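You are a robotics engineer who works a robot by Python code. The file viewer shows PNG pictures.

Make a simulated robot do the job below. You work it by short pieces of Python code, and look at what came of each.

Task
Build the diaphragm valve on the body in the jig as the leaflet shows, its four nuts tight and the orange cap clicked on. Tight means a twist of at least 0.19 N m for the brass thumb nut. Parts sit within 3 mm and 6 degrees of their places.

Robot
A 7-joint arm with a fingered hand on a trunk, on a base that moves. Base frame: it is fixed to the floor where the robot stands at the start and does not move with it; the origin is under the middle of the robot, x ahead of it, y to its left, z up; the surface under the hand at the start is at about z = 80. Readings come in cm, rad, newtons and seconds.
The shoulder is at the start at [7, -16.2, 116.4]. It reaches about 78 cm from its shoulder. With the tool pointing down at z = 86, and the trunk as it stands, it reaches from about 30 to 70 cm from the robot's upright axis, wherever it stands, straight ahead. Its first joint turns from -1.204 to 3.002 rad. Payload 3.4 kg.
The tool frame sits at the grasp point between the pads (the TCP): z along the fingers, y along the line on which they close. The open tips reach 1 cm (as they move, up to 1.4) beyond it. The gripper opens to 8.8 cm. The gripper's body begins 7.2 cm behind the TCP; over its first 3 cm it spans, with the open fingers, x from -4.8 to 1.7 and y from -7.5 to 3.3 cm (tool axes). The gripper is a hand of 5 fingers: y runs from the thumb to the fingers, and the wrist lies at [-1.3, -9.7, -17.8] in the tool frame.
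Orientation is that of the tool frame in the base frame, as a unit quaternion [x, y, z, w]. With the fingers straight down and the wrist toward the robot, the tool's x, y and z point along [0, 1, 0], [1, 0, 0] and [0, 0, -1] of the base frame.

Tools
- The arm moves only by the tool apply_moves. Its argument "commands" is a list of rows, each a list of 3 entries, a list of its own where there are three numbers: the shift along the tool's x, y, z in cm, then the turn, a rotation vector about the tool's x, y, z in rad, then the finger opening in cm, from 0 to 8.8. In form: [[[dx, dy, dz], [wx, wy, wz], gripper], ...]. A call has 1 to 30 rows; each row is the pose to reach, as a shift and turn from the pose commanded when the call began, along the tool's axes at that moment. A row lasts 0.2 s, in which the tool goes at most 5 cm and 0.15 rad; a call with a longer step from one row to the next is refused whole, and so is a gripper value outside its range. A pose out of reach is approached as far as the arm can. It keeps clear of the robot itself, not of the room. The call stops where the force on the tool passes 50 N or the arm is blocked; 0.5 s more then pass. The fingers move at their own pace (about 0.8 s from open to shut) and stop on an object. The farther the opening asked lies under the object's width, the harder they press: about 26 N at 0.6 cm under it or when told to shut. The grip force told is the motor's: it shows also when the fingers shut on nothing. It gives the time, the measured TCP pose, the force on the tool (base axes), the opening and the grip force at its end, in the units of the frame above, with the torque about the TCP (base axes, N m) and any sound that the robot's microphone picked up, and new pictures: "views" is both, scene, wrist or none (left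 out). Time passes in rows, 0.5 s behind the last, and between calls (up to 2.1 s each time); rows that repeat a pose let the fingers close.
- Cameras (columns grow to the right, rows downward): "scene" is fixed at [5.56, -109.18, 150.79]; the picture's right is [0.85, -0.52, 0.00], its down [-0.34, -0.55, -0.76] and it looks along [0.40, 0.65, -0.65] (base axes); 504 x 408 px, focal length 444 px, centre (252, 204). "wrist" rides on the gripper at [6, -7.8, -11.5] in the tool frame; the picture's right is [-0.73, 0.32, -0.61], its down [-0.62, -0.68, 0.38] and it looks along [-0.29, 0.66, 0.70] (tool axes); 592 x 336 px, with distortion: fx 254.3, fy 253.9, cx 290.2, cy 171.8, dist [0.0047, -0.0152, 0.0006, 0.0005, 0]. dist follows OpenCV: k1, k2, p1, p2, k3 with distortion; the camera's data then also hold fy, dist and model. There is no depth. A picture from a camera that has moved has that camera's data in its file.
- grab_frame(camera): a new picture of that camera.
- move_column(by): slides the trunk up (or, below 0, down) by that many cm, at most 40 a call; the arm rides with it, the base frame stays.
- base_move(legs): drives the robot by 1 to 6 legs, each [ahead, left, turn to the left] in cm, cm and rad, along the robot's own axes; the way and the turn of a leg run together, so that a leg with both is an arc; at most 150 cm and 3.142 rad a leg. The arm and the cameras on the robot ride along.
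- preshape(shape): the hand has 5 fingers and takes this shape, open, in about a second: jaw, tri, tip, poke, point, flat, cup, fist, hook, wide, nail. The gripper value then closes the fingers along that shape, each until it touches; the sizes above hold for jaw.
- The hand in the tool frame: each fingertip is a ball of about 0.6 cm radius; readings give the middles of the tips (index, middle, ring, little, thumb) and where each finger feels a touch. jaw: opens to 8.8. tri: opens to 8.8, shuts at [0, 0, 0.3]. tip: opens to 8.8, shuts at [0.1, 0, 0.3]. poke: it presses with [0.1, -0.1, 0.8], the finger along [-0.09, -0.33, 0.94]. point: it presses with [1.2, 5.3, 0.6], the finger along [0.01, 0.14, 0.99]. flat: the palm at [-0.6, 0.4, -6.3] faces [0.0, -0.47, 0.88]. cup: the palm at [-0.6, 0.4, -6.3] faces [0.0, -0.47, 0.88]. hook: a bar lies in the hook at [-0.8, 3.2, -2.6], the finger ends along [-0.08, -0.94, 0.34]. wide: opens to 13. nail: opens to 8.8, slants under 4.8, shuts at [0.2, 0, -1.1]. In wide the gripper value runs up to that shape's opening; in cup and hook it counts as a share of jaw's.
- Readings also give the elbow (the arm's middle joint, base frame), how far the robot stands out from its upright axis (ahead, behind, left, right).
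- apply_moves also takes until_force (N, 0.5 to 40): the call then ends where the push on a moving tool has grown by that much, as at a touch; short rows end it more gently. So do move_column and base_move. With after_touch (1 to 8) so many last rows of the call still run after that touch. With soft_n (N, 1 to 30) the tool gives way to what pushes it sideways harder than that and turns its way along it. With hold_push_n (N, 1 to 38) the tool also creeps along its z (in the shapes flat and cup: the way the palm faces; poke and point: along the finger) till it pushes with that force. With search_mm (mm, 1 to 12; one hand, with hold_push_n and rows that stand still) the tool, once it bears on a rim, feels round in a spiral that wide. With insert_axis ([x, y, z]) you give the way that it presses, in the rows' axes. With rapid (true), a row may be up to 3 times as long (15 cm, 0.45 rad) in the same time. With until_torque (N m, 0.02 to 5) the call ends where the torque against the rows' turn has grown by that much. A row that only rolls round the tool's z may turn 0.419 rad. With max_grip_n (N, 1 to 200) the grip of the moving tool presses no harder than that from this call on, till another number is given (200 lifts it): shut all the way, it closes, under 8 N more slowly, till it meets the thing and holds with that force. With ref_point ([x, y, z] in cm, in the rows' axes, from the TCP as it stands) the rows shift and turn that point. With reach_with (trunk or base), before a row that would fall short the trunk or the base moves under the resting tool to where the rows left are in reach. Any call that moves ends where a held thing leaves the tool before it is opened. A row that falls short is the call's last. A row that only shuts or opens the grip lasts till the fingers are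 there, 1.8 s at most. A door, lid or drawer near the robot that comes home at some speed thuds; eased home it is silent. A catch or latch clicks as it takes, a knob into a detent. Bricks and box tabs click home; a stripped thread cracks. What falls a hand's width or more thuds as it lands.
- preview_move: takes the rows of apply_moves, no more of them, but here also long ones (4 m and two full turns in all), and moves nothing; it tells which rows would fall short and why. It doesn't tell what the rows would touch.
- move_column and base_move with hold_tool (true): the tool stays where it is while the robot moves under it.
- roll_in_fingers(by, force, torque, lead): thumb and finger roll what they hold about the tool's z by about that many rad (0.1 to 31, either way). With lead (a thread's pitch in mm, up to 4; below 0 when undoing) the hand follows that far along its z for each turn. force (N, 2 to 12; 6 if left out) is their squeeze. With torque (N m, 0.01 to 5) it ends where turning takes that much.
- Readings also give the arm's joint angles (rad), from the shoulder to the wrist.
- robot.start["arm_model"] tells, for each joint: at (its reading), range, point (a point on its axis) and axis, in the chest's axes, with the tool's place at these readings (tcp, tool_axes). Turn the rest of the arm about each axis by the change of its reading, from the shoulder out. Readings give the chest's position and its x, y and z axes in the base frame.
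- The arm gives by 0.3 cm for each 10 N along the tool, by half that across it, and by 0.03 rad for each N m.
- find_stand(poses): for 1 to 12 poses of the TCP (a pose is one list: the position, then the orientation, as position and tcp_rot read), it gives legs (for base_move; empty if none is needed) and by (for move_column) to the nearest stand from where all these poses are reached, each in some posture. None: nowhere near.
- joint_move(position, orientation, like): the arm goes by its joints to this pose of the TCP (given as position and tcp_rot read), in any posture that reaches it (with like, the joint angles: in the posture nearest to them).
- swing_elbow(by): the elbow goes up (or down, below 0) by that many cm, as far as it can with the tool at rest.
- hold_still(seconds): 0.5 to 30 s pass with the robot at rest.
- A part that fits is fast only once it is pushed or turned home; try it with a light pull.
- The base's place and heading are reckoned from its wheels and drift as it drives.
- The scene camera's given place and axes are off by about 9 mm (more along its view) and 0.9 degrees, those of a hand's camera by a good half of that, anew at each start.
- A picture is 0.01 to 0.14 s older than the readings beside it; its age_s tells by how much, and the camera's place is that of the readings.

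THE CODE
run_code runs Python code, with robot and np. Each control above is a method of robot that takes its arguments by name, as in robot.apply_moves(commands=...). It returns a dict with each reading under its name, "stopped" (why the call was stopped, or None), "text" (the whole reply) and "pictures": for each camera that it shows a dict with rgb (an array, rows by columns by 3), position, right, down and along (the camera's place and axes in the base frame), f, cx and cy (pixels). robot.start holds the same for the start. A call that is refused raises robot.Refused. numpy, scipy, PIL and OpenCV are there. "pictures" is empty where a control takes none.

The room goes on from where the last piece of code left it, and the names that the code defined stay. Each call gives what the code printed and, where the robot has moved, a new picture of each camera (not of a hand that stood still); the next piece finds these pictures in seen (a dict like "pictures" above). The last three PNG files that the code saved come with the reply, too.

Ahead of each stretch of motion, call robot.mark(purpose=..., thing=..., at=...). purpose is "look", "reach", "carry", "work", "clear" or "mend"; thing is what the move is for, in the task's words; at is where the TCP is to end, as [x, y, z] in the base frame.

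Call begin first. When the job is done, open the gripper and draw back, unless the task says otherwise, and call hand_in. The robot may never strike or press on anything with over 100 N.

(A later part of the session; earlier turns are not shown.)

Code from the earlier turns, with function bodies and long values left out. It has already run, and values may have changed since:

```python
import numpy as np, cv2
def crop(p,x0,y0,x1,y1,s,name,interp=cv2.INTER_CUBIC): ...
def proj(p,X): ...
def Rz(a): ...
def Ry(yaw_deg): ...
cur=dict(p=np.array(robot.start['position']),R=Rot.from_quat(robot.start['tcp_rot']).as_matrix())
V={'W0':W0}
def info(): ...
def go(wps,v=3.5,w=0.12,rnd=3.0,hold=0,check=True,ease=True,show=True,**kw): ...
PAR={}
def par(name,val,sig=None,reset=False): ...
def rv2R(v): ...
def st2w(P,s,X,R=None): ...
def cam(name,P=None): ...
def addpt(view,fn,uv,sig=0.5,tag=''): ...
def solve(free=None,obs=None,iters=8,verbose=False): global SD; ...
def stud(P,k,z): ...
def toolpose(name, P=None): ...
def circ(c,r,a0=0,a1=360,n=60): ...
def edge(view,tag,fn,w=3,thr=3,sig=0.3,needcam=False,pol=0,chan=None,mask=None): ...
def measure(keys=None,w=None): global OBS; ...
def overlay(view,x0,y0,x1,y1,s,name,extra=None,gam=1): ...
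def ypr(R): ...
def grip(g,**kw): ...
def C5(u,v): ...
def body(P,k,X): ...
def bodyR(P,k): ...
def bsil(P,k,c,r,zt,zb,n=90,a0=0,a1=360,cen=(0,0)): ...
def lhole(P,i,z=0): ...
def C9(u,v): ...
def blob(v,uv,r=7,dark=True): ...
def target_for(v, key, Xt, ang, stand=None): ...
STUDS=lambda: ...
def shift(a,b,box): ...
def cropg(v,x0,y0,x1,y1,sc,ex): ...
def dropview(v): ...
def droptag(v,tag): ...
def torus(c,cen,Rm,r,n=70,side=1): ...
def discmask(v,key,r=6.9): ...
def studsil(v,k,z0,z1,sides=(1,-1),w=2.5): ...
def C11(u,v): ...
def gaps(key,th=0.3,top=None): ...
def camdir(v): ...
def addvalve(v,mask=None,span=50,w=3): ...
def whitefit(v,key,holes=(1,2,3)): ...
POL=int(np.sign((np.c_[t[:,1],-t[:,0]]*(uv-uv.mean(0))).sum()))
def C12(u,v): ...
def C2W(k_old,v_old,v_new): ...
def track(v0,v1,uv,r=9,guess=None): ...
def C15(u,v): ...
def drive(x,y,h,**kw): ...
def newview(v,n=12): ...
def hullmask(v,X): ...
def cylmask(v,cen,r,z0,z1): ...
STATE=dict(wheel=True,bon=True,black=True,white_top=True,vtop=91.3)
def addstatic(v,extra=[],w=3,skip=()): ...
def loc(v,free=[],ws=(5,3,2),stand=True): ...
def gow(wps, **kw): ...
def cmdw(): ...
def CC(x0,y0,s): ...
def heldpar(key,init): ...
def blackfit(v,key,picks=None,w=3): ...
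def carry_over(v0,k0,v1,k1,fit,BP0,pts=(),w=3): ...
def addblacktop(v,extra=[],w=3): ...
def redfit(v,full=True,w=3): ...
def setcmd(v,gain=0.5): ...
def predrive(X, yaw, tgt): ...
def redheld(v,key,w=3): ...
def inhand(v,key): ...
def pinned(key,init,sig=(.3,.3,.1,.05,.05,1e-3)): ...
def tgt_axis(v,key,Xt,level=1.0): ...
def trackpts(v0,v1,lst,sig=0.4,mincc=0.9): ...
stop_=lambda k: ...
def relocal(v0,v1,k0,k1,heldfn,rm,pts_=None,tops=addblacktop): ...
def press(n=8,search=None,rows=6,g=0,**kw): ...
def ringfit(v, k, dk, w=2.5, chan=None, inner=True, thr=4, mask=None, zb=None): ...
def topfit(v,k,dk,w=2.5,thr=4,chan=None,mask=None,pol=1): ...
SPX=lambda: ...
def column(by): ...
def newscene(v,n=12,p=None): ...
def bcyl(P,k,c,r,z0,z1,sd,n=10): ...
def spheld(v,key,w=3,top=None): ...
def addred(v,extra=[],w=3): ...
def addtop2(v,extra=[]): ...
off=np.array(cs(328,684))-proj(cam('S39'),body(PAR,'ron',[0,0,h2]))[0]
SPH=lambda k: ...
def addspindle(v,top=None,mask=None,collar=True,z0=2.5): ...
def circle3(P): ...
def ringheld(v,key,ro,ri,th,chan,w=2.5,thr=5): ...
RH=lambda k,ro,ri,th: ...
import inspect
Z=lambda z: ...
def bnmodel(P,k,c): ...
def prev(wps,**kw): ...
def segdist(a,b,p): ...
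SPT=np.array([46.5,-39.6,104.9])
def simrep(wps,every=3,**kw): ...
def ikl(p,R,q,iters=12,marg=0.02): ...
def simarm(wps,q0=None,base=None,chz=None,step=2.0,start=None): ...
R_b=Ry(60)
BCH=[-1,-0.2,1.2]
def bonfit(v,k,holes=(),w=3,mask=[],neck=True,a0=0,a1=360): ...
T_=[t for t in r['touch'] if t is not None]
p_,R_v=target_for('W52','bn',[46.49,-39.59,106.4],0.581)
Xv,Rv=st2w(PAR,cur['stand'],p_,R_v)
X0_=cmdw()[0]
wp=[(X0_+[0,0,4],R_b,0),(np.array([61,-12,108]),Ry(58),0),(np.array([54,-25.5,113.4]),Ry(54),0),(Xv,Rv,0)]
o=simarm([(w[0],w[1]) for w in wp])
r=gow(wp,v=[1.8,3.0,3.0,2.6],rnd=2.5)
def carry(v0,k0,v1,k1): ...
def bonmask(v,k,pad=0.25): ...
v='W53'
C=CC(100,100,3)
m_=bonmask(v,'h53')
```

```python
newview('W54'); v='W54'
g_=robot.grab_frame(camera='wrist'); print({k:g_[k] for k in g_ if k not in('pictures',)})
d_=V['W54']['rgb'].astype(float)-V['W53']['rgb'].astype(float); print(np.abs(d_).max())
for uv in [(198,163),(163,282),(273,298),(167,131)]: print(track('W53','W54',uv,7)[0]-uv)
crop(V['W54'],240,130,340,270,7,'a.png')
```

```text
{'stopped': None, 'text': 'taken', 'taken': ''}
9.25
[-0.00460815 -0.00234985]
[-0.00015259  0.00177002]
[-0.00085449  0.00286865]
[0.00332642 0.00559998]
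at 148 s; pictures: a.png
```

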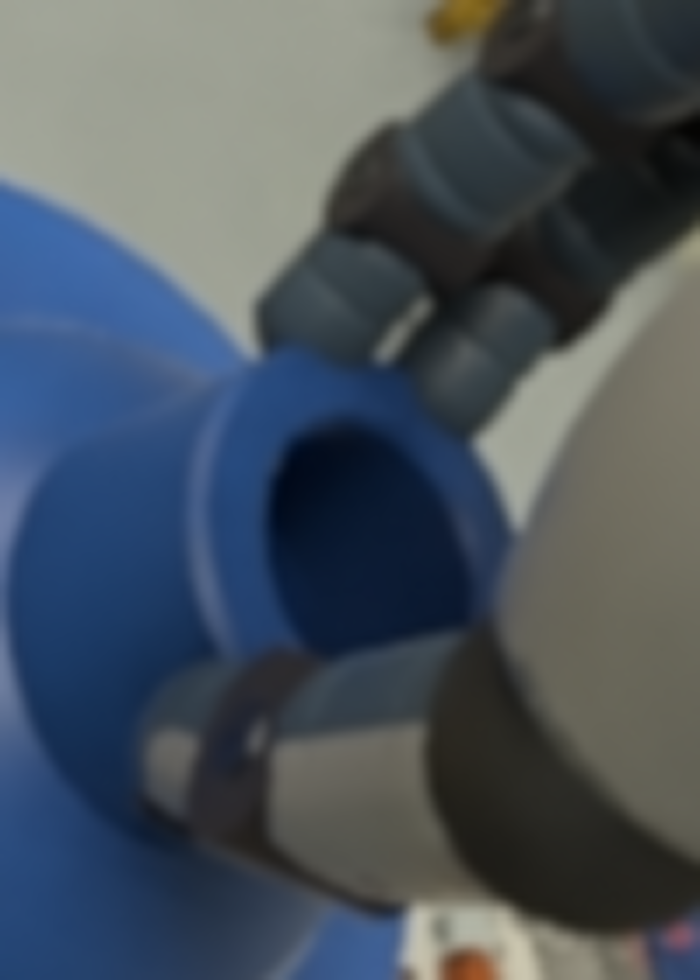

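```python
v='W53'; setcmd(v,1.0)
AXV=np.array([46.495,-39.59,0])
p1,R1=target_for(v,'h53',AXV+[0,0,104.0],0.581); p2,R2=target_for(v,'h53',AXV+[0,0,101.3],0.581); print(p1,p2,ypr(R2))
r=go([(p1,R1,0),(p2,R2,0)],v=1.3,w=0.08,rnd=1.5); info()
def bonview(v,v0,k0,k,holes=(1,2,3),studs=''):
    newview(v); carry(v0,k0,v,k); bonfit(v,k,holes=holes)
    for w in (5,3,2): measure(lambda q:q[0]==v,w=w); solve(free=[k])
    m_=bonmask(v,k); addstatic(v,m_); addblacktop(v,m_)
    loc(v,[k],stand=False)
    print(inhand(v,k),'angle',np.degrees(PAR[k][5]).round(2),'tool',toolpose(v)[0].round(2),ypr(toolpose(v)[1]),'bore',body(PAR,k,[0,0,4.6]).round(2))
    overlay(v,90,100,340,336,4,'a.png',extra=[bnmodel(PAR,k,cam(v))[2]])
bonview('W55','W53','h53','h55')
```

```text
[ 46.10077787 -39.33517238 110.93012822] [ 46.10077787 -39.33517238 108.23012822] [58.96 -2.8  -4.19]
t 149.4 p [46.17, -39.09, 108.23] ypr [59.11 -2.91 -4.07] F [0.0, 0.2, -6.0] M [0.0, -0.01, 0.04] g 2.78 15.1 stop None
    touch : [[0.46, 1.47, 0.3], [-0.66, 1.93, 0.35], None, None, [0.0, -1.81, 0.3]]
    joints allow a turn about the tool's z of : [0.524, -1.92]
    shape tri
    fingertips [[0.71, 1.8, 0.24], [-0.73, 2.21, 0.34], [-2.18, -0.43, -5.49], [-3.11, -0.39, -5.9], [-0.05, -2.28, 0.22]]
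    joint angles [1.463, 1.333, -1.314, 2.29, 1.676, -1.002, -0.154]
    elbow [22.28, -66.44, 122.08]
    robot x, y, heading [8.06, -20.1, -0.055]
    chest position [7.96, -20.48, 122.33]
fit: n 121 median|r| 0.272
fit: n 126 median|r| 0.181
fit: n 118 median|r| 0.153
fit: n 278 median|r| 0.115
fit: n 277 median|r| 0.114
fit: n 269 median|r| 0.105
v_W55 [-0.1223  0.0103 -0.0999 -0.0013 -0.0031  0.0004] +- [0.021 0.03  0.039 0.001 0.001 0.   ]
h55 [ 46.387 -39.295 101.249   0.016   0.021   0.567] +- [0.013 0.012 0.035 0.002 0.001 0.001]
(array([ 0.17, -0.39,  6.96]), array([0.89, 1.18])) angle 32.51 tool [ 46.09 -39.09 108.21] [58.99 -3.01 -4.33] bore [ 46.48 -39.37 105.85]
at 149 s; pictures: scene, wrist, a.png
```

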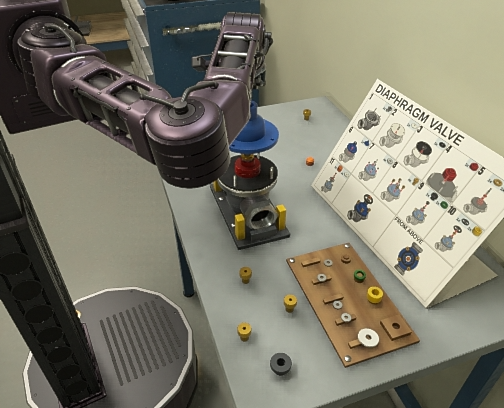

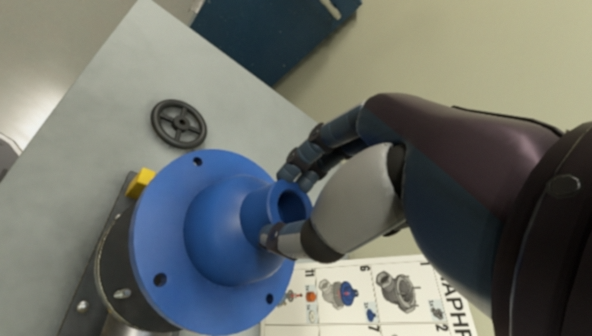

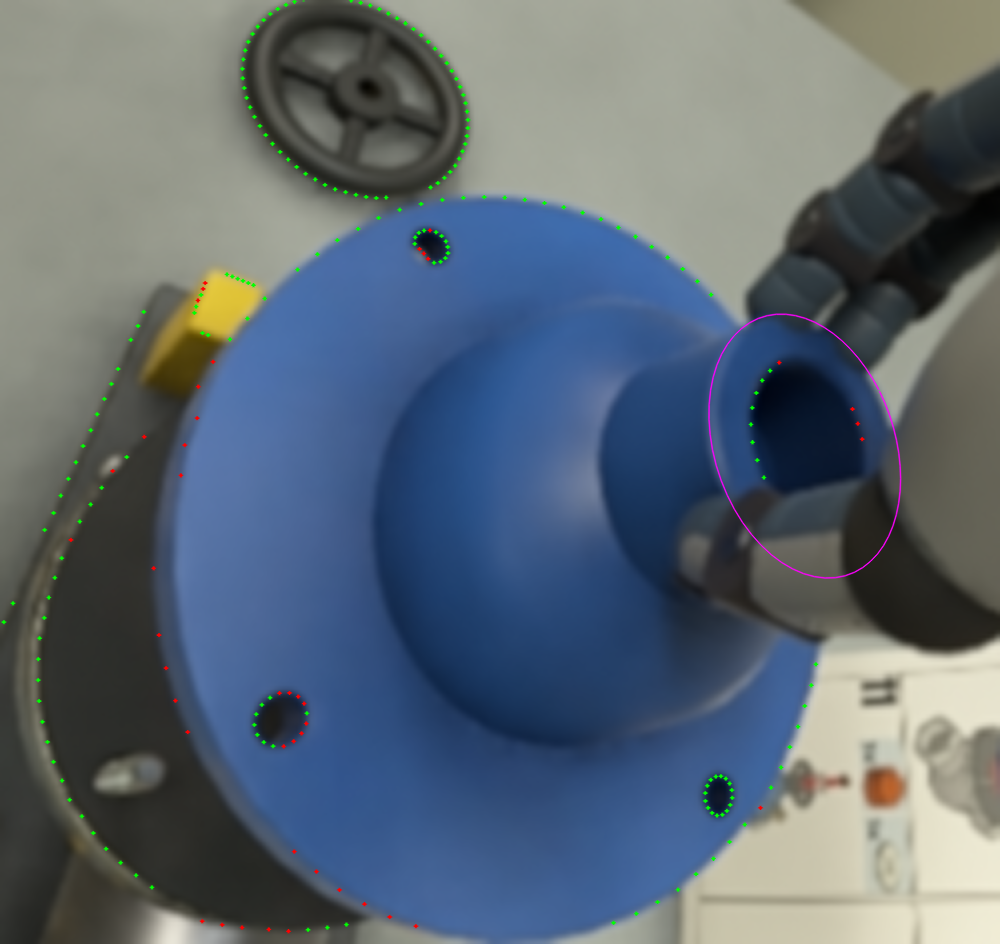

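```python
v='W55'; setcmd(v,1.0)
def bontarget(v,k,z,dxy=(0,0),gain=1.3):
    p,R=target_for(v,k,AXV+[dxy[0],dxy[1],z],0.581)
    Q=rv2R([-(gain-1)*PAR[k][3],-(gain-1)*PAR[k][4],0]); return p,Q@R
p1,R1=bontarget(v,'h55',100.7,(0,0.03)); p2,R2=bontarget(v,'h55',95.3,(0,0.03)); print(p1,p2,ypr(R2))
r=go([(p1,R1,0),(p2,R2,0)],v=[0.25,0.5],w=0.015,rnd=1.0,until_force=2.5); info()
bonview('W56','W55','h55','h56')
```

```text
[ 46.10683345 -39.31977684 107.65392489] [ 46.10683345 -39.31977684 102.25392489] [59.92 -2.8  -6.24]
t 152.6 p [46.15, -39.31, 102.26] ypr [59.84 -2.51 -6.21] F [0.1, 0.6, -5.4] M [-0.03, 0.03, -0.02] g 2.78 15.6 stop None
    touch : [[0.45, 1.51, 0.33], [-0.7, 1.92, 0.28], None, None, [0.04, -1.79, 0.34]]
    joints allow a turn about the tool's z of : [0.524, -3.316]
    shape tri
    fingertips [[0.71, 1.8, 0.24], [-0.73, 2.21, 0.34], [-2.18, -0.43, -5.49], [-3.11, -0.39, -5.9], [-0.05, -2.28, 0.22]]
    joint angles [1.314, 1.347, -1.393, 2.311, 1.478, -0.859, -0.169]
    elbow [21.92, -66.55, 120.67]
    robot x, y, heading [8.06, -20.1, -0.055]
    chest position [7.95, -20.48, 122.33]
fit: n 122 median|r| 0.321
fit: n 123 median|r| 0.172
fit: n 113 median|r| 0.148
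fit: n 285 median|r| 0.124
fit: n 276 median|r| 0.112
fit: n 269 median|r| 0.104
v_W56 [-0.1197  0.0022 -0.0555 -0.0005 -0.0029 -0.0004] +- [0.016 0.02  0.03  0.001 0.001 0.001]
h56 [ 46.359 -39.584  95.306   0.013   0.021   0.573] +- [0.01  0.01  0.026 0.002 0.002 0.001]
(array([ 0.4 , -0.37,  6.98]), array([0.74, 1.2 ])) angle 32.81 tool [ 46.06 -39.36 102.29] [59.7  -2.63 -6.28] bore [ 46.46 -39.64  99.9 ]
at 153 s; pictures: scene, wrist, a.png
```

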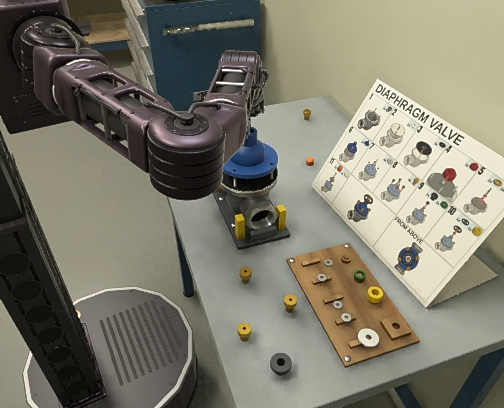

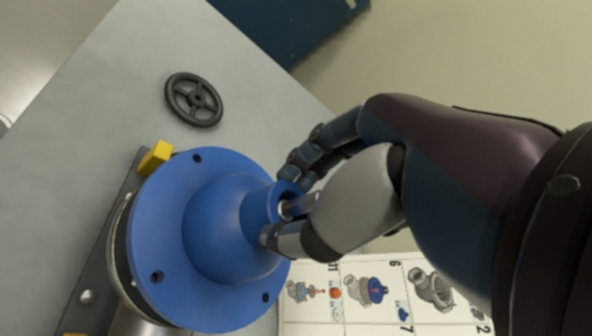

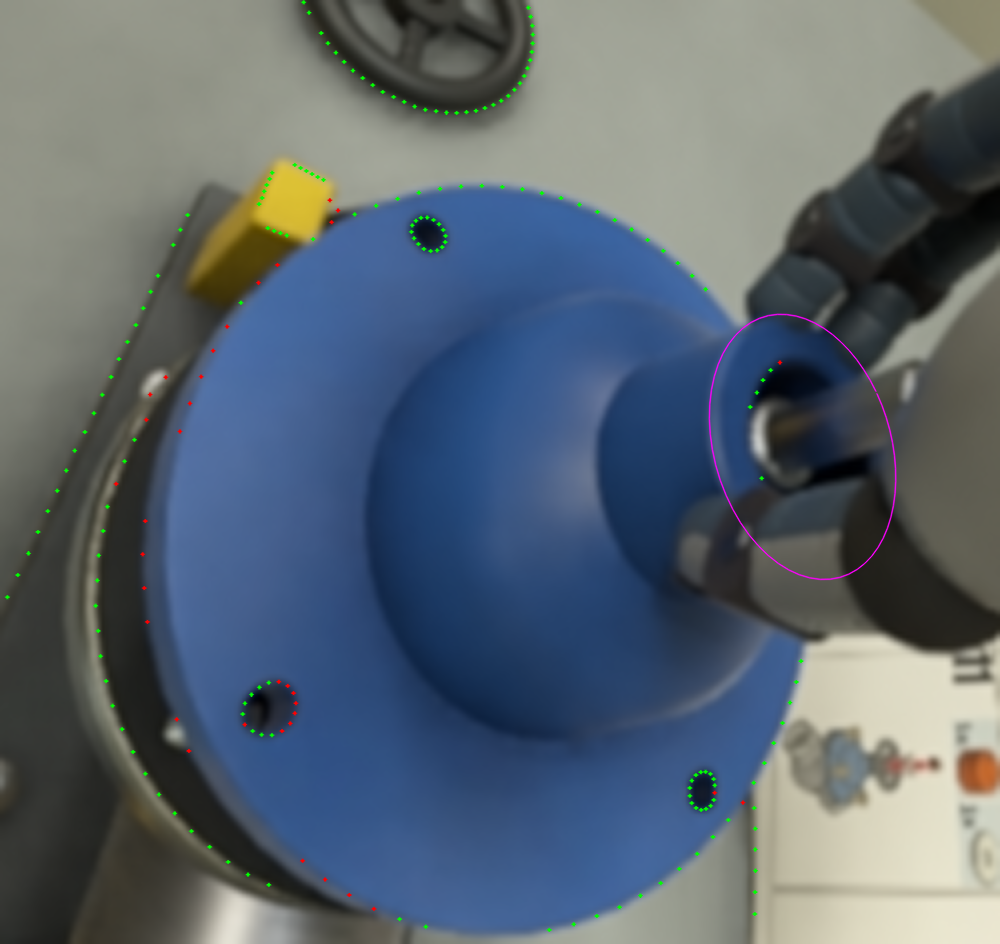

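```python
v='W56'; k='h56'
def holeerr(k):
    for h,s in zip(range(4),'BADC'):
        X=body(PAR,k,lhole(PAR,h,0)); S=stop_(s)(PAR) if callable(stop_(s)) else stop_(s); print(s,(X-S).round(2))
holeerr(k)
c=cam(v)
ex=[]
for s in 'ADC':
    S=stop_(s)(PAR) if callable(stop_(s)) else stop_(s)
    ex+=[circ(S,0.21,0,359),circ(S-[0,0,.1],0.3,0,359),circ([S[0],S[1],91.94],0.3,0,359)]
for h in (1,2,3): ex+=[body(PAR,k,circ(lhole(PAR,h,0),0.34,0,359))]
overlay(v,120,255,180,300,14,'a.png',extra=ex,gam=0.6)
im=V[v]['rgb'][255:300,120:180].astype(float); crop(255*(im/255)**0.6*1.3,0,0,60,45,14,'b.png')
overlay(v,115,145,215,215,9,'c.png',extra=ex,gam=0.6)
```

```text
B [-0.12 -0.03  0.48]
A [-0.11  0.04  0.67]
D [-0.17  0.05  0.6 ]
C [-0.19 -0.01  0.41]
at 153 s; pictures: a.png, b.png, c.png
```

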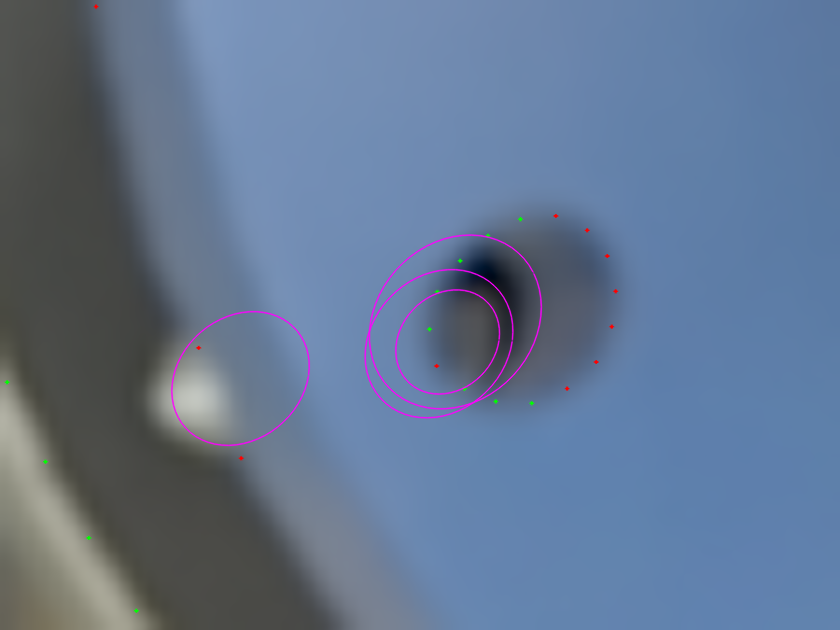

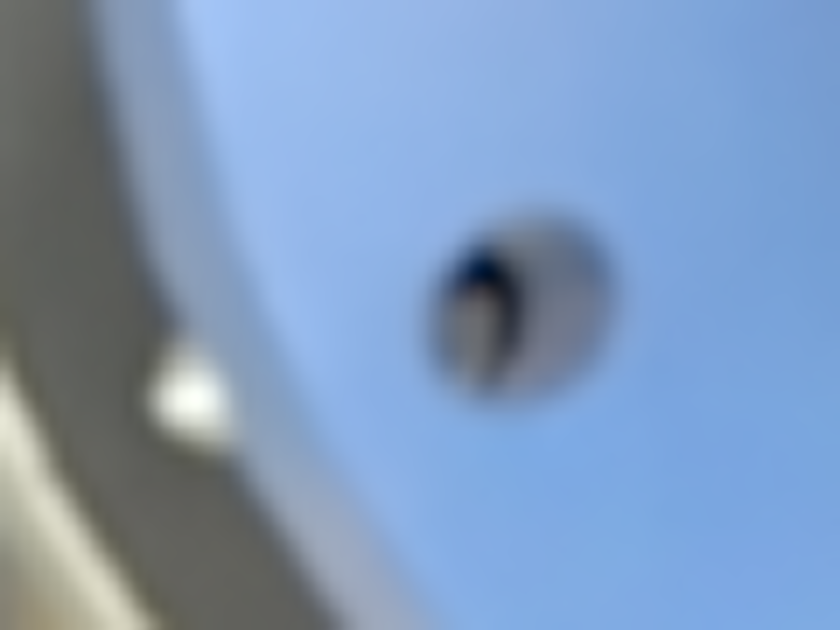

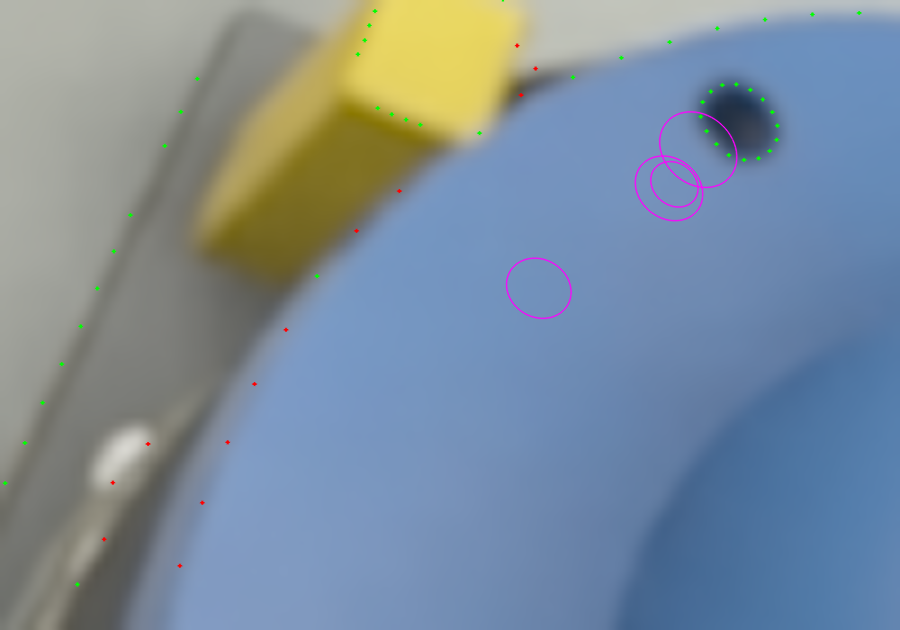

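```python
v='W56'; setcmd(v,1.0)
pc,Rc=cmdw(); Q=Rz(np.radians(0.45)); cen=PAR['h56'][:3].copy()
Pn=cen+Q@(pc-cen)+[0.14,-0.01,0]; Rn=Q@Rc
r=gow([(Pn+[0,0,-0.15],Rn,0),(Pn+[0,0,-2.65],Rn,0)],v=[0.1,0.3],w=0.005,rnd=1.0,until_force=2.5); info()
bonview('W57','W56','h56','h57'); holeerr('h57')
```

```text
t 155.2 p [46.33, -39.32, 99.62] ypr [60.3  -2.42 -6.  ] F [0.5, 0.3, -5.6] M [-0.05, 0.01, 0.05] g 2.77 14.9 stop None
    touch : [[0.49, 1.49, 0.29], [-0.62, 1.76, 0.29], None, None, [0.11, -1.83, 0.43]]
    joints allow a turn about the tool's z of : [0.524, -3.491]
    shape tri
    fingertips [[0.71, 1.8, 0.24], [-0.73, 2.21, 0.34], [-2.18, -0.43, -5.49], [-3.11, -0.39, -5.9], [0.05, -2.2, 0.23]]
    joint angles [1.25, 1.333, -1.426, 2.286, 1.419, -0.798, -0.192]
    elbow [22.26, -66.4, 119.48]
    robot x, y, heading [8.06, -20.1, -0.055]
    chest position [7.97, -20.49, 122.33]
fit: n 118 median|r| 0.506
fit: n 110 median|r| 0.412
fit: n 109 median|r| 0.357
fit: n 241 median|r| 0.143
fit: n 250 median|r| 0.134
fit: n 241 median|r| 0.137
v_W57 [-0.0144 -0.0031 -0.0417 -0.0013 -0.0007  0.0004] +- [0.025 0.027 0.033 0.001 0.001 0.   ]
h57 [ 46.331 -39.625  92.747   0.011   0.035   0.572] +- [0.012 0.018 0.026 0.002 0.002 0.001]
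(array([ 0.52, -0.52,  6.89]), array([0.61, 2.01])) angle 32.77 tool [ 46.25 -39.33  99.67] [60.25 -2.51 -6.09] bore [ 46.49 -39.67  97.34]
B [-0.15 -0.07 -2.16]
A [-0.13 -0.   -1.85]
D [-0.2   0.01 -1.88]
C [-0.22 -0.06 -2.18]
at 155 s; pictures: scene, wrist, a.png
```

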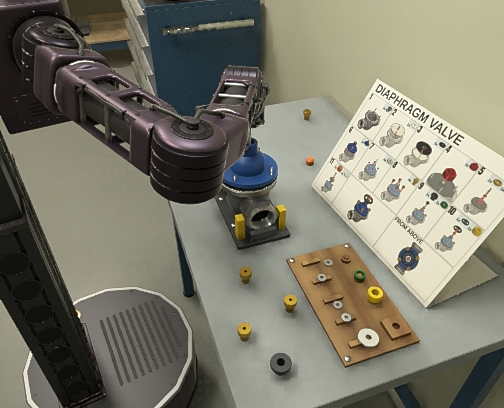

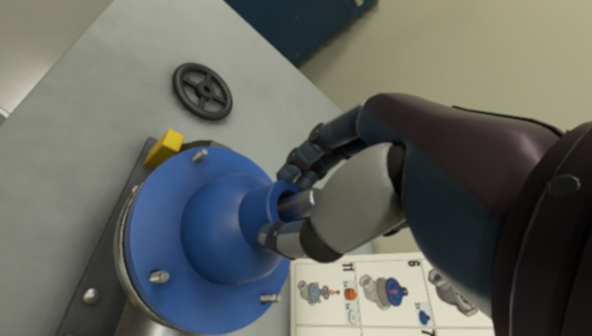

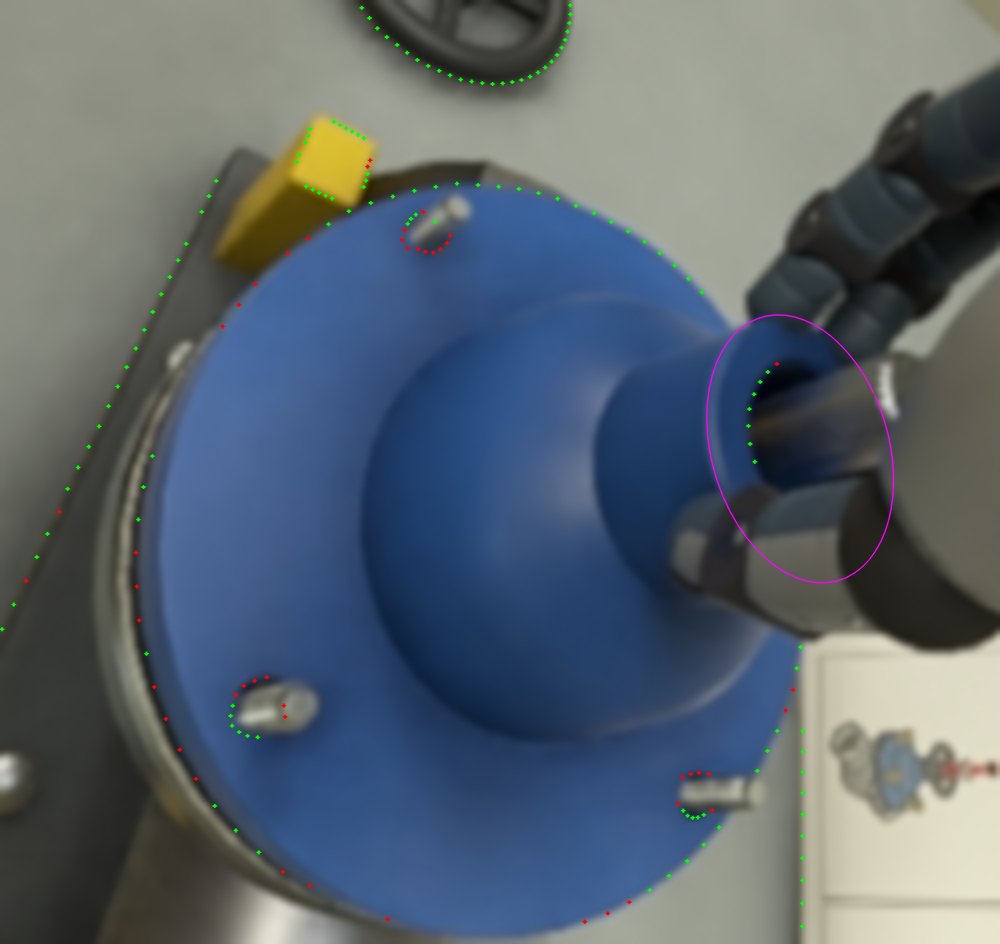

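```python
dropview('W57')
r=gow([(Pn+[0,0,-3.55],Rn,0)],v=0.2,rnd=1.0,until_force=2.5)
r=grip(5.6)
newview('W58'); crop(V['W58'],90,100,340,336,4,'a.png')
```

```text
t 156.5 p [46.12, -39.11, 99.46] ypr [60.31 -2.56 -6.08] F [-1.0, 1.0, -3.7] M [0.03, -0.01, 0.0] g 2.42 15.3 stop stopped in row 4: the force on the tool changed by as much as was asked; the commanded pose now lies on the row's line, as far along as the tool got
    touch : [[0.55, 1.3, 0.31], [-0.68, 1.81, 0.43], None, None, [0.0, -1.91, 0.34]]
    joints allow a turn about the tool's z of : [0.524, -3.491]
    stopped in row 4 : the force on the tool changed by as much as was asked; the commanded pose now lies on the row's line, as far along as the tool got
t 157.7 p [46.2, -39.25, 99.4] ypr [60.31 -2.56 -6.08] F [1.0, -0.5, -0.3] M [0.03, 0.0, -0.01] g 5.64 0.1 stop None
    mean force : [-0.85, 0.08, -1.19]
    joints allow a turn about the tool's z of : [0.524, -3.491]
at 158 s; pictures: scene, wrist, a.png
```

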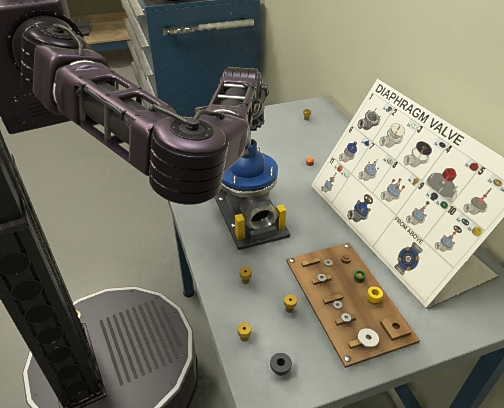

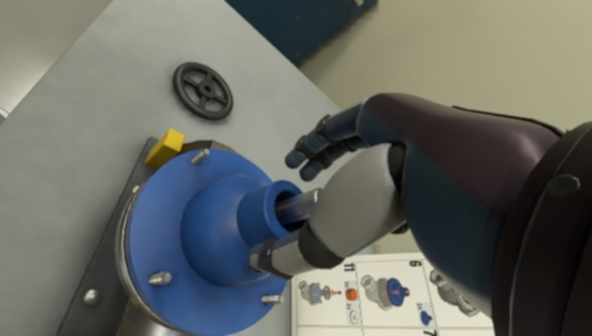

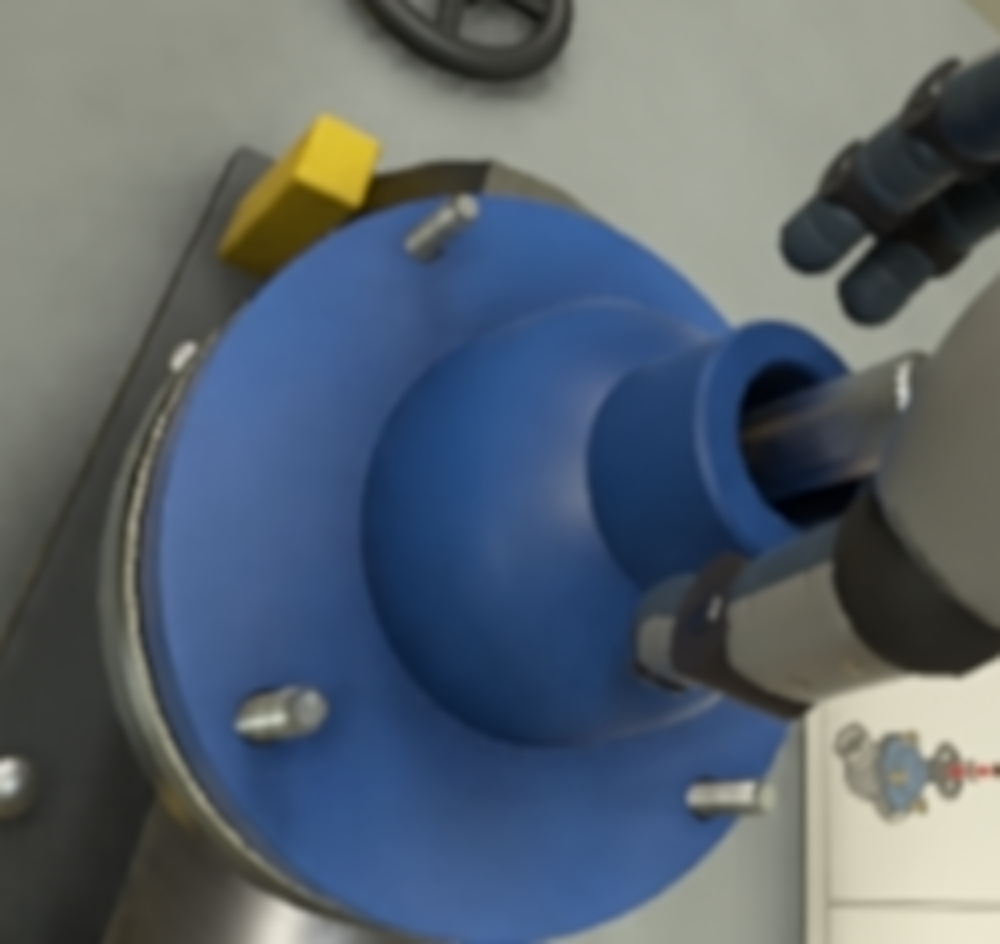

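```python
v='W58'; newscene('S58')
par('bo',[46.5,-39.59,91.94,0,0,0.581],[.3,.3,.5,.05,.05,.002],reset=True)
def studmask(v,r=0.45,z0=92.5,z1=94.9): return [cylmask(v,stud(PAR,k,0),r,z0,z1) for k in 'ABCD']
def addbon(v,extra=[],w=3):
    c=cam(v); d=PAR['bnd']
    sm=[cylmask(v,PAR['bo'],0.8,97,105)]
    nm=[hullmask(v,np.r_[body(PAR,'bo',circ([0,0,d[3]],d[2]+0.15)),body(PAR,'bo',circ([0,0,d[5]],d[2]+0.15)),body(PAR,'bo',circ([0,0,2.5],4.0))])]
    edge(v,'bo_f',lambda P,c:bsil(P,'bo',c,P['bnd'][0],P['bnd'][1]-0.05,0.05,n=90),needcam=True,w=w,thr=8,chan=BCH,pol=-POL,mask=nm+extra+studmask(v)+sm)
    if STATE.get('bore',True): edge(v,'bo_b',lambda P:body(P,'bo',circ([0,0,P['bnd'][3]],P['bnd'][4],n=30)),w=w,thr=6,chan=[0,0,1],pol=POL,mask=extra+sm)
STATE['vtop']=93.0
addstatic(v,bonmask(v,'bo')); addbon(v)
C=CC(90,100,4)
for s,uv in (('A',(466,209)),('D',(308,709)),('C',(767,797))): addpt(v,stop_(s),C(*uv),0.4,'man')
loc(v,['bo'],stand=False); print(np.degrees(PAR['bo'][3:]))
overlay(v,90,100,340,336,4,'a.png',extra=[bnmodel(PAR,'bo',cam(v))[2]])
crop(V['S58'],205,125,295,235,9,'b.png')
```

```text
fit: n 215 median|r| 0.141
fit: n 208 median|r| 0.134
fit: n 204 median|r| 0.129
v_W58 [-0.0618  0.0997  0.1085 -0.0007 -0.0015  0.0006] +- [0.019 0.019 0.024 0.001 0.001 0.   ]
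bo [ 46.425 -39.636  92.422  -0.003   0.001   0.581] +- [0.011 0.012 0.022 0.001 0.002 0.002]
[-0.17834406  0.07871975 33.28862719]
at 158 s; pictures: a.png, b.png
```

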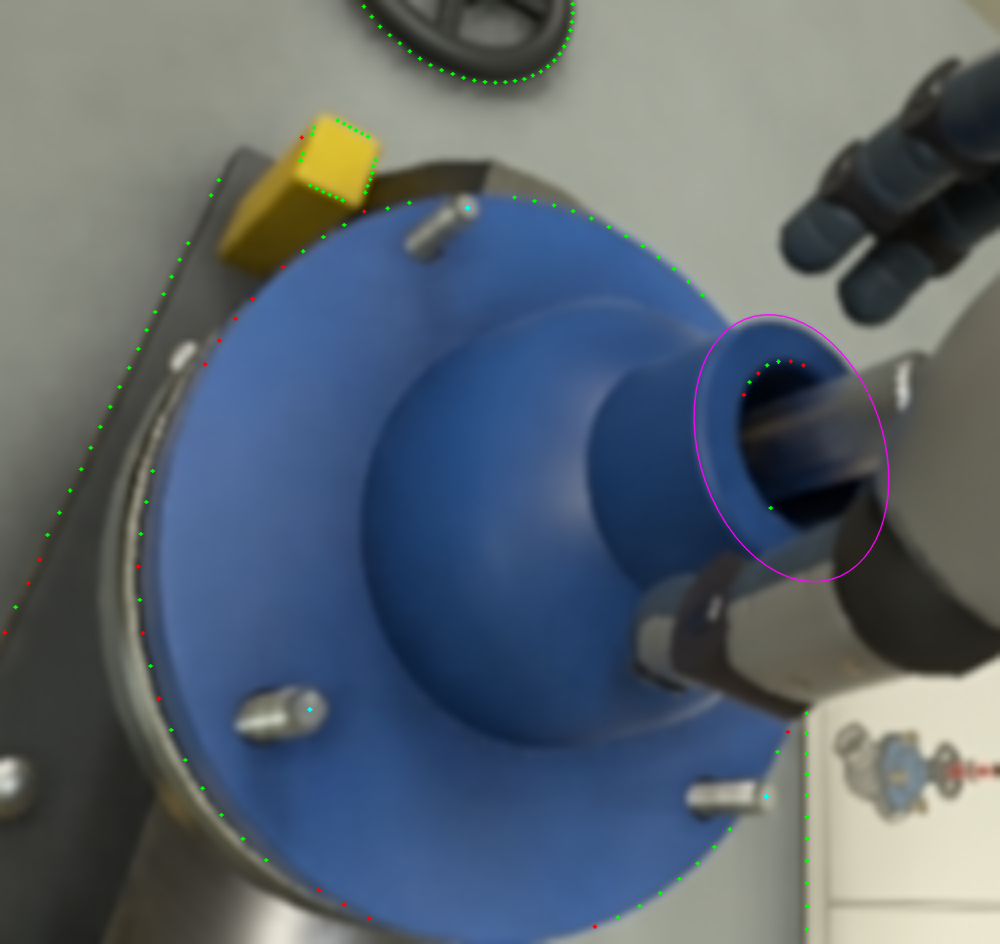

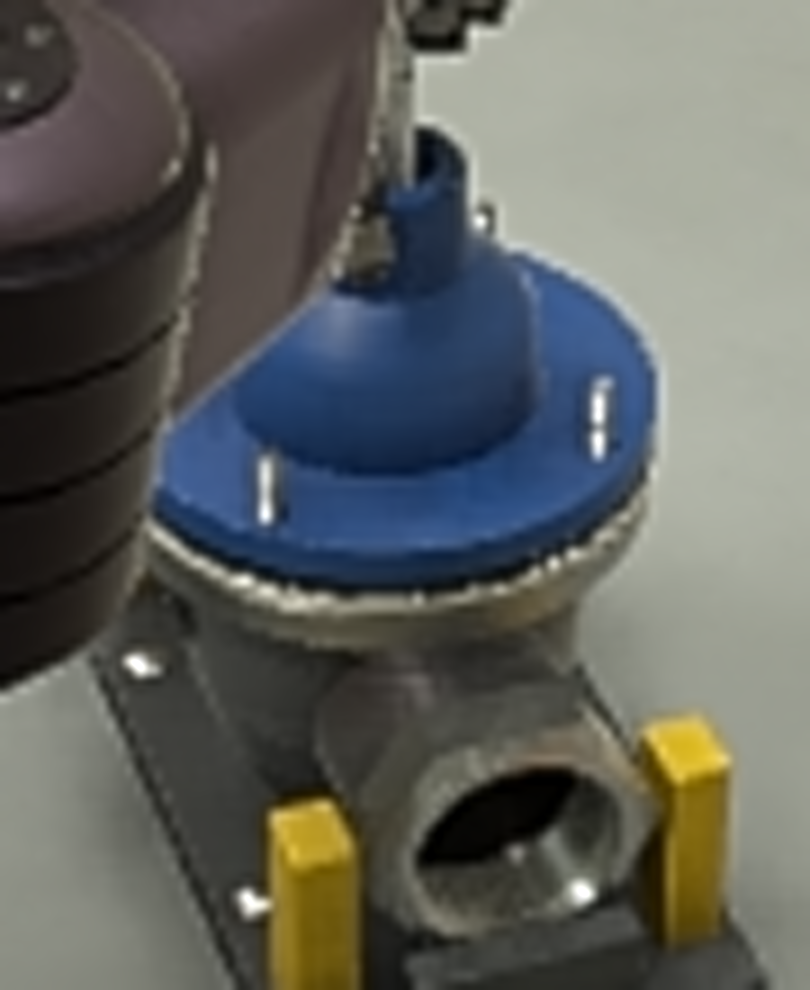

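```python
print('bh',PAR['bh'],'blackhub',PAR['blackhub'],'bd',PAR['bd'],'kon',PAR['kon'],'won',PAR['won'],'pinon',PAR['pinon'],'rd',PAR['rd'],'ron',PAR['ron'],'spd',PAR['spd'],'son',PAR['son'],'flange',PAR['flange'],'wd',PAR['wd'],'table',PAR['table'],'vd',PAR['vd'],'stop',PAR['stop'],sep='\n')
v='W58'; c=cam(v); ex=[]
for s in 'ADC':
    S=stop_(s)(PAR)
    ex+=[circ([S[0],S[1],z],0.34,0,359) for z in (92.64,93.12)]
overlay(v,250,280,295,315,18,'a.png',extra=ex,gam=0.7)
overlay(v,180,140,220,175,18,'b.png',extra=ex,gam=0.7)
overlay(v,110,250,180,300,14,'c.png',extra=ex,gam=0.7)
```

```text
bh
[ 1.48239008 81.64964834  0.64948221]
blackhub
[ 79.33070847 -20.67064443  81.55582603]
bd
[ 6.69971506 80.68510506]
kon
[ 46.55771788 -39.54738652  91.97589972]
won
[ 46.51045007 -39.5579012   91.40739163]
pinon
[ 46.44471535 -39.55166417  94.09478266]
rd
[ 2.72780345 82.2794593   1.61835276 83.50823101  0.61383002]
ron
[ 46.48418614 -39.57054188  92.3490503    0.0044449    0.0042237   -0.00000373]
spd
[ 1.10262703 82.32371824  0.6984423  88.44772569  0.4750613  91.47620811]
son
[ 46.55234071 -39.54517729  95.64763679   0.00607194  -0.00839689   0.00000013]
flange
[ 6.73437368  4.85        4.15       90.89421258 91.15643769]
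wd
[ 6.71203603 80.49439891  0.34621328  0.48       82.90037145]
table
[80.26465909]
vd
[ 5.88167815 90.92786866 94.65387118]
stop
[94.76437545]
at 158 s; pictures: a.png, b.png, c.png
```

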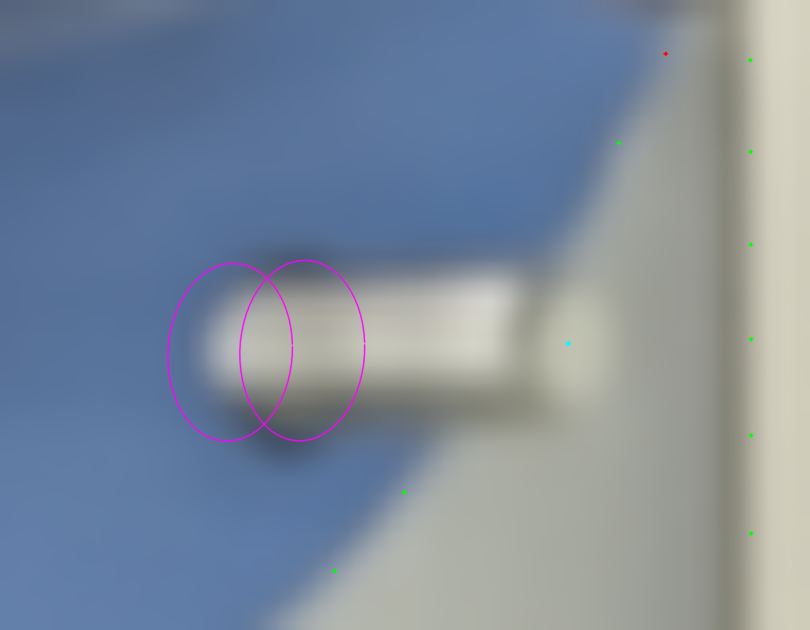

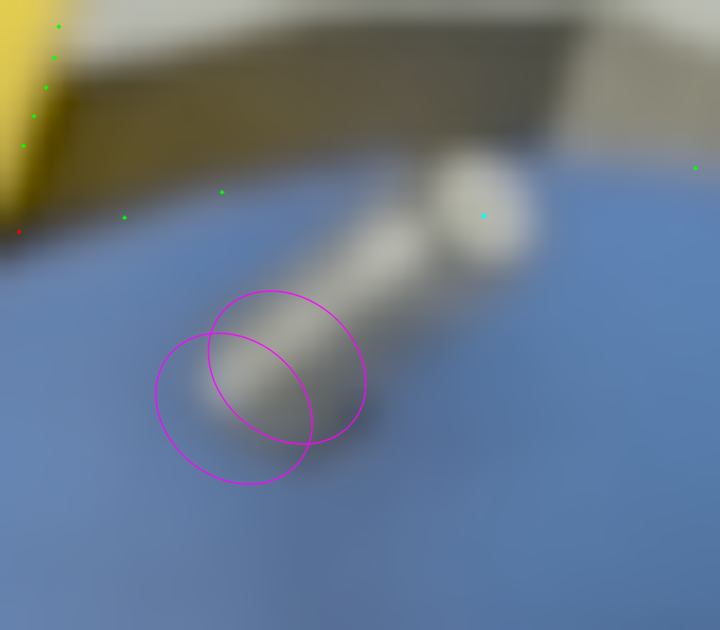

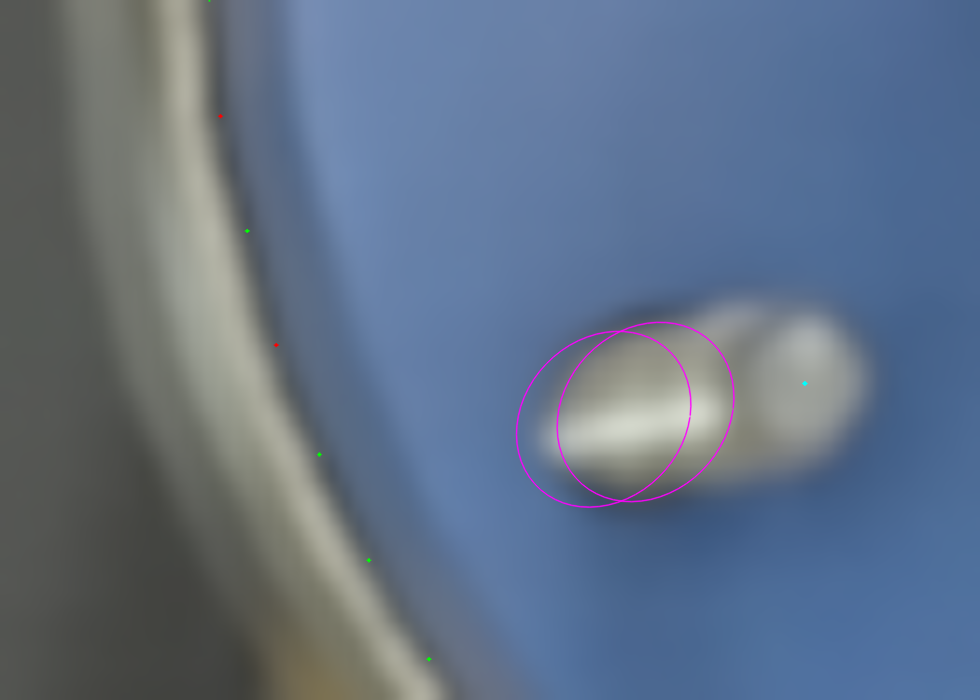

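```python
from scipy.ndimage import map_coordinates
def rimprof(sv,r=6.7,angs=np.arange(215,300,2.0),zs=np.arange(89.5,94.01,0.1),cen=(46.5,-39.58)):
    c=cam(sv); im=V[sv]['rgb'].astype(float); out=[]
    for z in zs:
        uv=proj(c,np.c_[cen[0]+r*np.cos(np.radians(angs)),cen[1]+r*np.sin(np.radians(angs)),np.full(len(angs),z)])+off
        out.append([map_coordinates(im[...,k],[uv[:,1],uv[:,0]],order=3).mean() for k in range(3)])
    return zs,np.array(out)
print(off)
zs,p0=rimprof('S50',angs=np.arange(225,270,1.0)); zs,p1=rimprof('S58',angs=np.arange(225,270,1.0))
for z,a_,b_ in zip(zs,p0,p1): print(round(z,1),a_.round(0),b_.round(0))
A_=np.concatenate([V['S50']['rgb'][165:205,215:285],V['S58']['rgb'][165:205,215:285]],0).astype(float); crop(255*(A_/255)**0.7,0,0,70,80,12,'a.png')
```

```text
[0.61096173 0.6833131 ]
89.5 [54. 52. 48.] [50. 48. 44.]
89.6 [51. 49. 45.] [48. 46. 42.]
89.7 [50. 48. 44.] [47. 45. 41.]
89.8 [49. 48. 43.] [46. 45. 40.]
89.9 [50. 48. 42.] [47. 45. 39.]
90.0 [53. 51. 44.] [49. 47. 40.]
90.1 [60. 57. 49.] [55. 52. 44.]
90.2 [69. 66. 56.] [63. 60. 51.]
90.3 [77. 73. 62.] [70. 67. 56.]
90.4 [80. 77. 64.] [73. 70. 58.]
90.5 [80. 76. 63.] [73. 70. 57.]
90.6 [78. 74. 60.] [72. 68. 55.]
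90.7 [76. 72. 58.] [72. 68. 54.]
90.8 [76. 72. 57.] [72. 69. 54.]
90.9 [75. 71. 56.] [73. 69. 54.]
91.0 [73. 69. 53.] [72. 69. 53.]
91.1 [73. 70. 53.] [73. 70. 54.]
91.2 [82. 78. 61.] [82. 78. 62.]
91.3 [101.  97.  80.] [100.  97.  80.]
91.4 [123. 120. 102.] [123. 120. 103.]
91.5 [139. 135. 118.] [138. 136. 120.]
91.6 [136. 133. 117.] [136. 134. 120.]
91.7 [113. 111.  96.] [113. 112. 101.]
91.8 [78. 75. 62.] [77. 78. 69.]
91.9 [44. 42. 31.] [42. 44. 41.]
92.0 [25. 24. 15.] [21. 25. 26.]
92.1 [26. 25. 18.] [17. 23. 29.]
92.2 [39. 38. 32.] [22. 32. 42.]
92.3 [52. 52. 47.] [30. 41. 56.]
92.4 [60. 60. 55.] [33. 47. 66.]
92.5 [61. 61. 57.] [33. 49. 70.]
92.6 [60. 60. 55.] [31. 48. 71.]
92.7 [58. 58. 54.] [27. 45. 71.]
92.8 [58. 57. 53.] [24. 43. 71.]
92.9 [58. 58. 53.] [24. 44. 75.]
93.0 [59. 58. 54.] [29. 52. 85.]
93.1 [59. 59. 54.] [ 41.  65. 102.]
93.2 [60. 60. 55.] [ 54.  80. 120.]
93.3 [60. 60. 55.] [ 61.  89. 133.]
93.4 [60. 60. 55.] [ 61.  91. 137.]
93.5 [60. 60. 55.] [ 57.  87. 136.]
93.6 [60. 60. 55.] [ 53.  84. 134.]
93.7 [60. 60. 55.] [ 52.  83. 134.]
93.8 [60. 60. 55.] [ 51.  83. 133.]
93.9 [60. 59. 55.] [ 50.  81. 132.]
94.0 [59. 59. 54.] [ 48.  80. 130.]
at 158 s; pictures: a.png
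```

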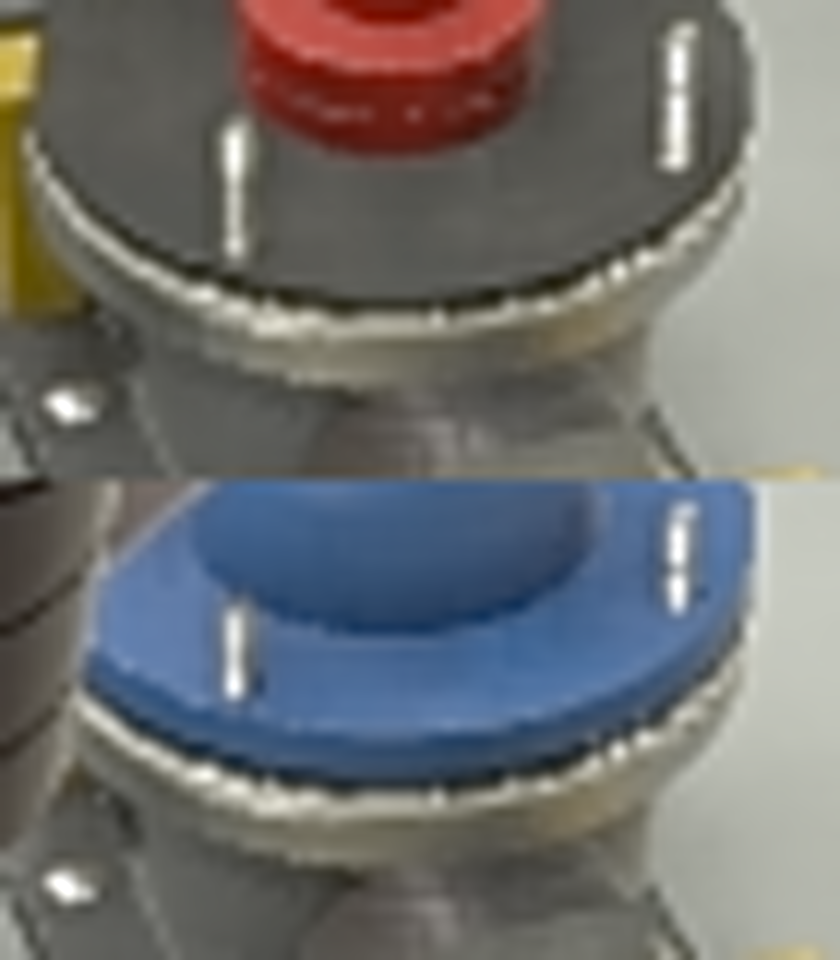

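```python
print(cur['r']['trunk travel left (down, up)'],cur['r']['stands out'])
for k in ('w1','w2','w3','w4','wad','board','green','greend','yellow','yellowd','disc','discd'): print(k,PAR[k].round(2))
for vv in V:
    if V[vv]['stand'] is not None and 'v_'+vv in PAR:
        q=cam(vv); X=np.array([48,-70,81.5]); u=proj(q,X)[0]; d=X-q['position']
        if 0<u[0]<592 and 0<u[1]<336 and d@q['along']>0: print(vv,u.round(0),np.linalg.norm(d).round(0),end=' | ')
crop(V['S58'],280,235,425,370,6,'a.png')
crop(V['W33'],60,30,400,336,3,'b.png')
crop(V['W43'],0,60,400,336,2.5,'c.png')
```

```text
[-71.0, 23.0] [43.9, 26.1, 26.1, 52.3]
w1 [ 52.   -63.35  81.32]
w2 [ 47.83 -66.35  82.21]
w3 [ 46.75 -72.73  81.43]
w4 [ 45.82 -76.16  82.19]
wad [0.88 0.33]
board [81.2]
green [ 54.67 -69.85  82.51]
greend [1.17 0.68]
yellow [ 53.56 -75.21  83.34]
yellowd [1.4  0.72]
disc [ 46.43 -81.37  82.17]
discd [1.83 0.49]
W0 [297. 283.] 62.0 | W1 [226. 234.] 54.0 | W33 [137. 270.] 29.0 | W34 [  4. 289.] 23.0 | W38 [ 10. 289.] 25.0 |
at 158 s; pictures: a.png, b.png, c.png
```

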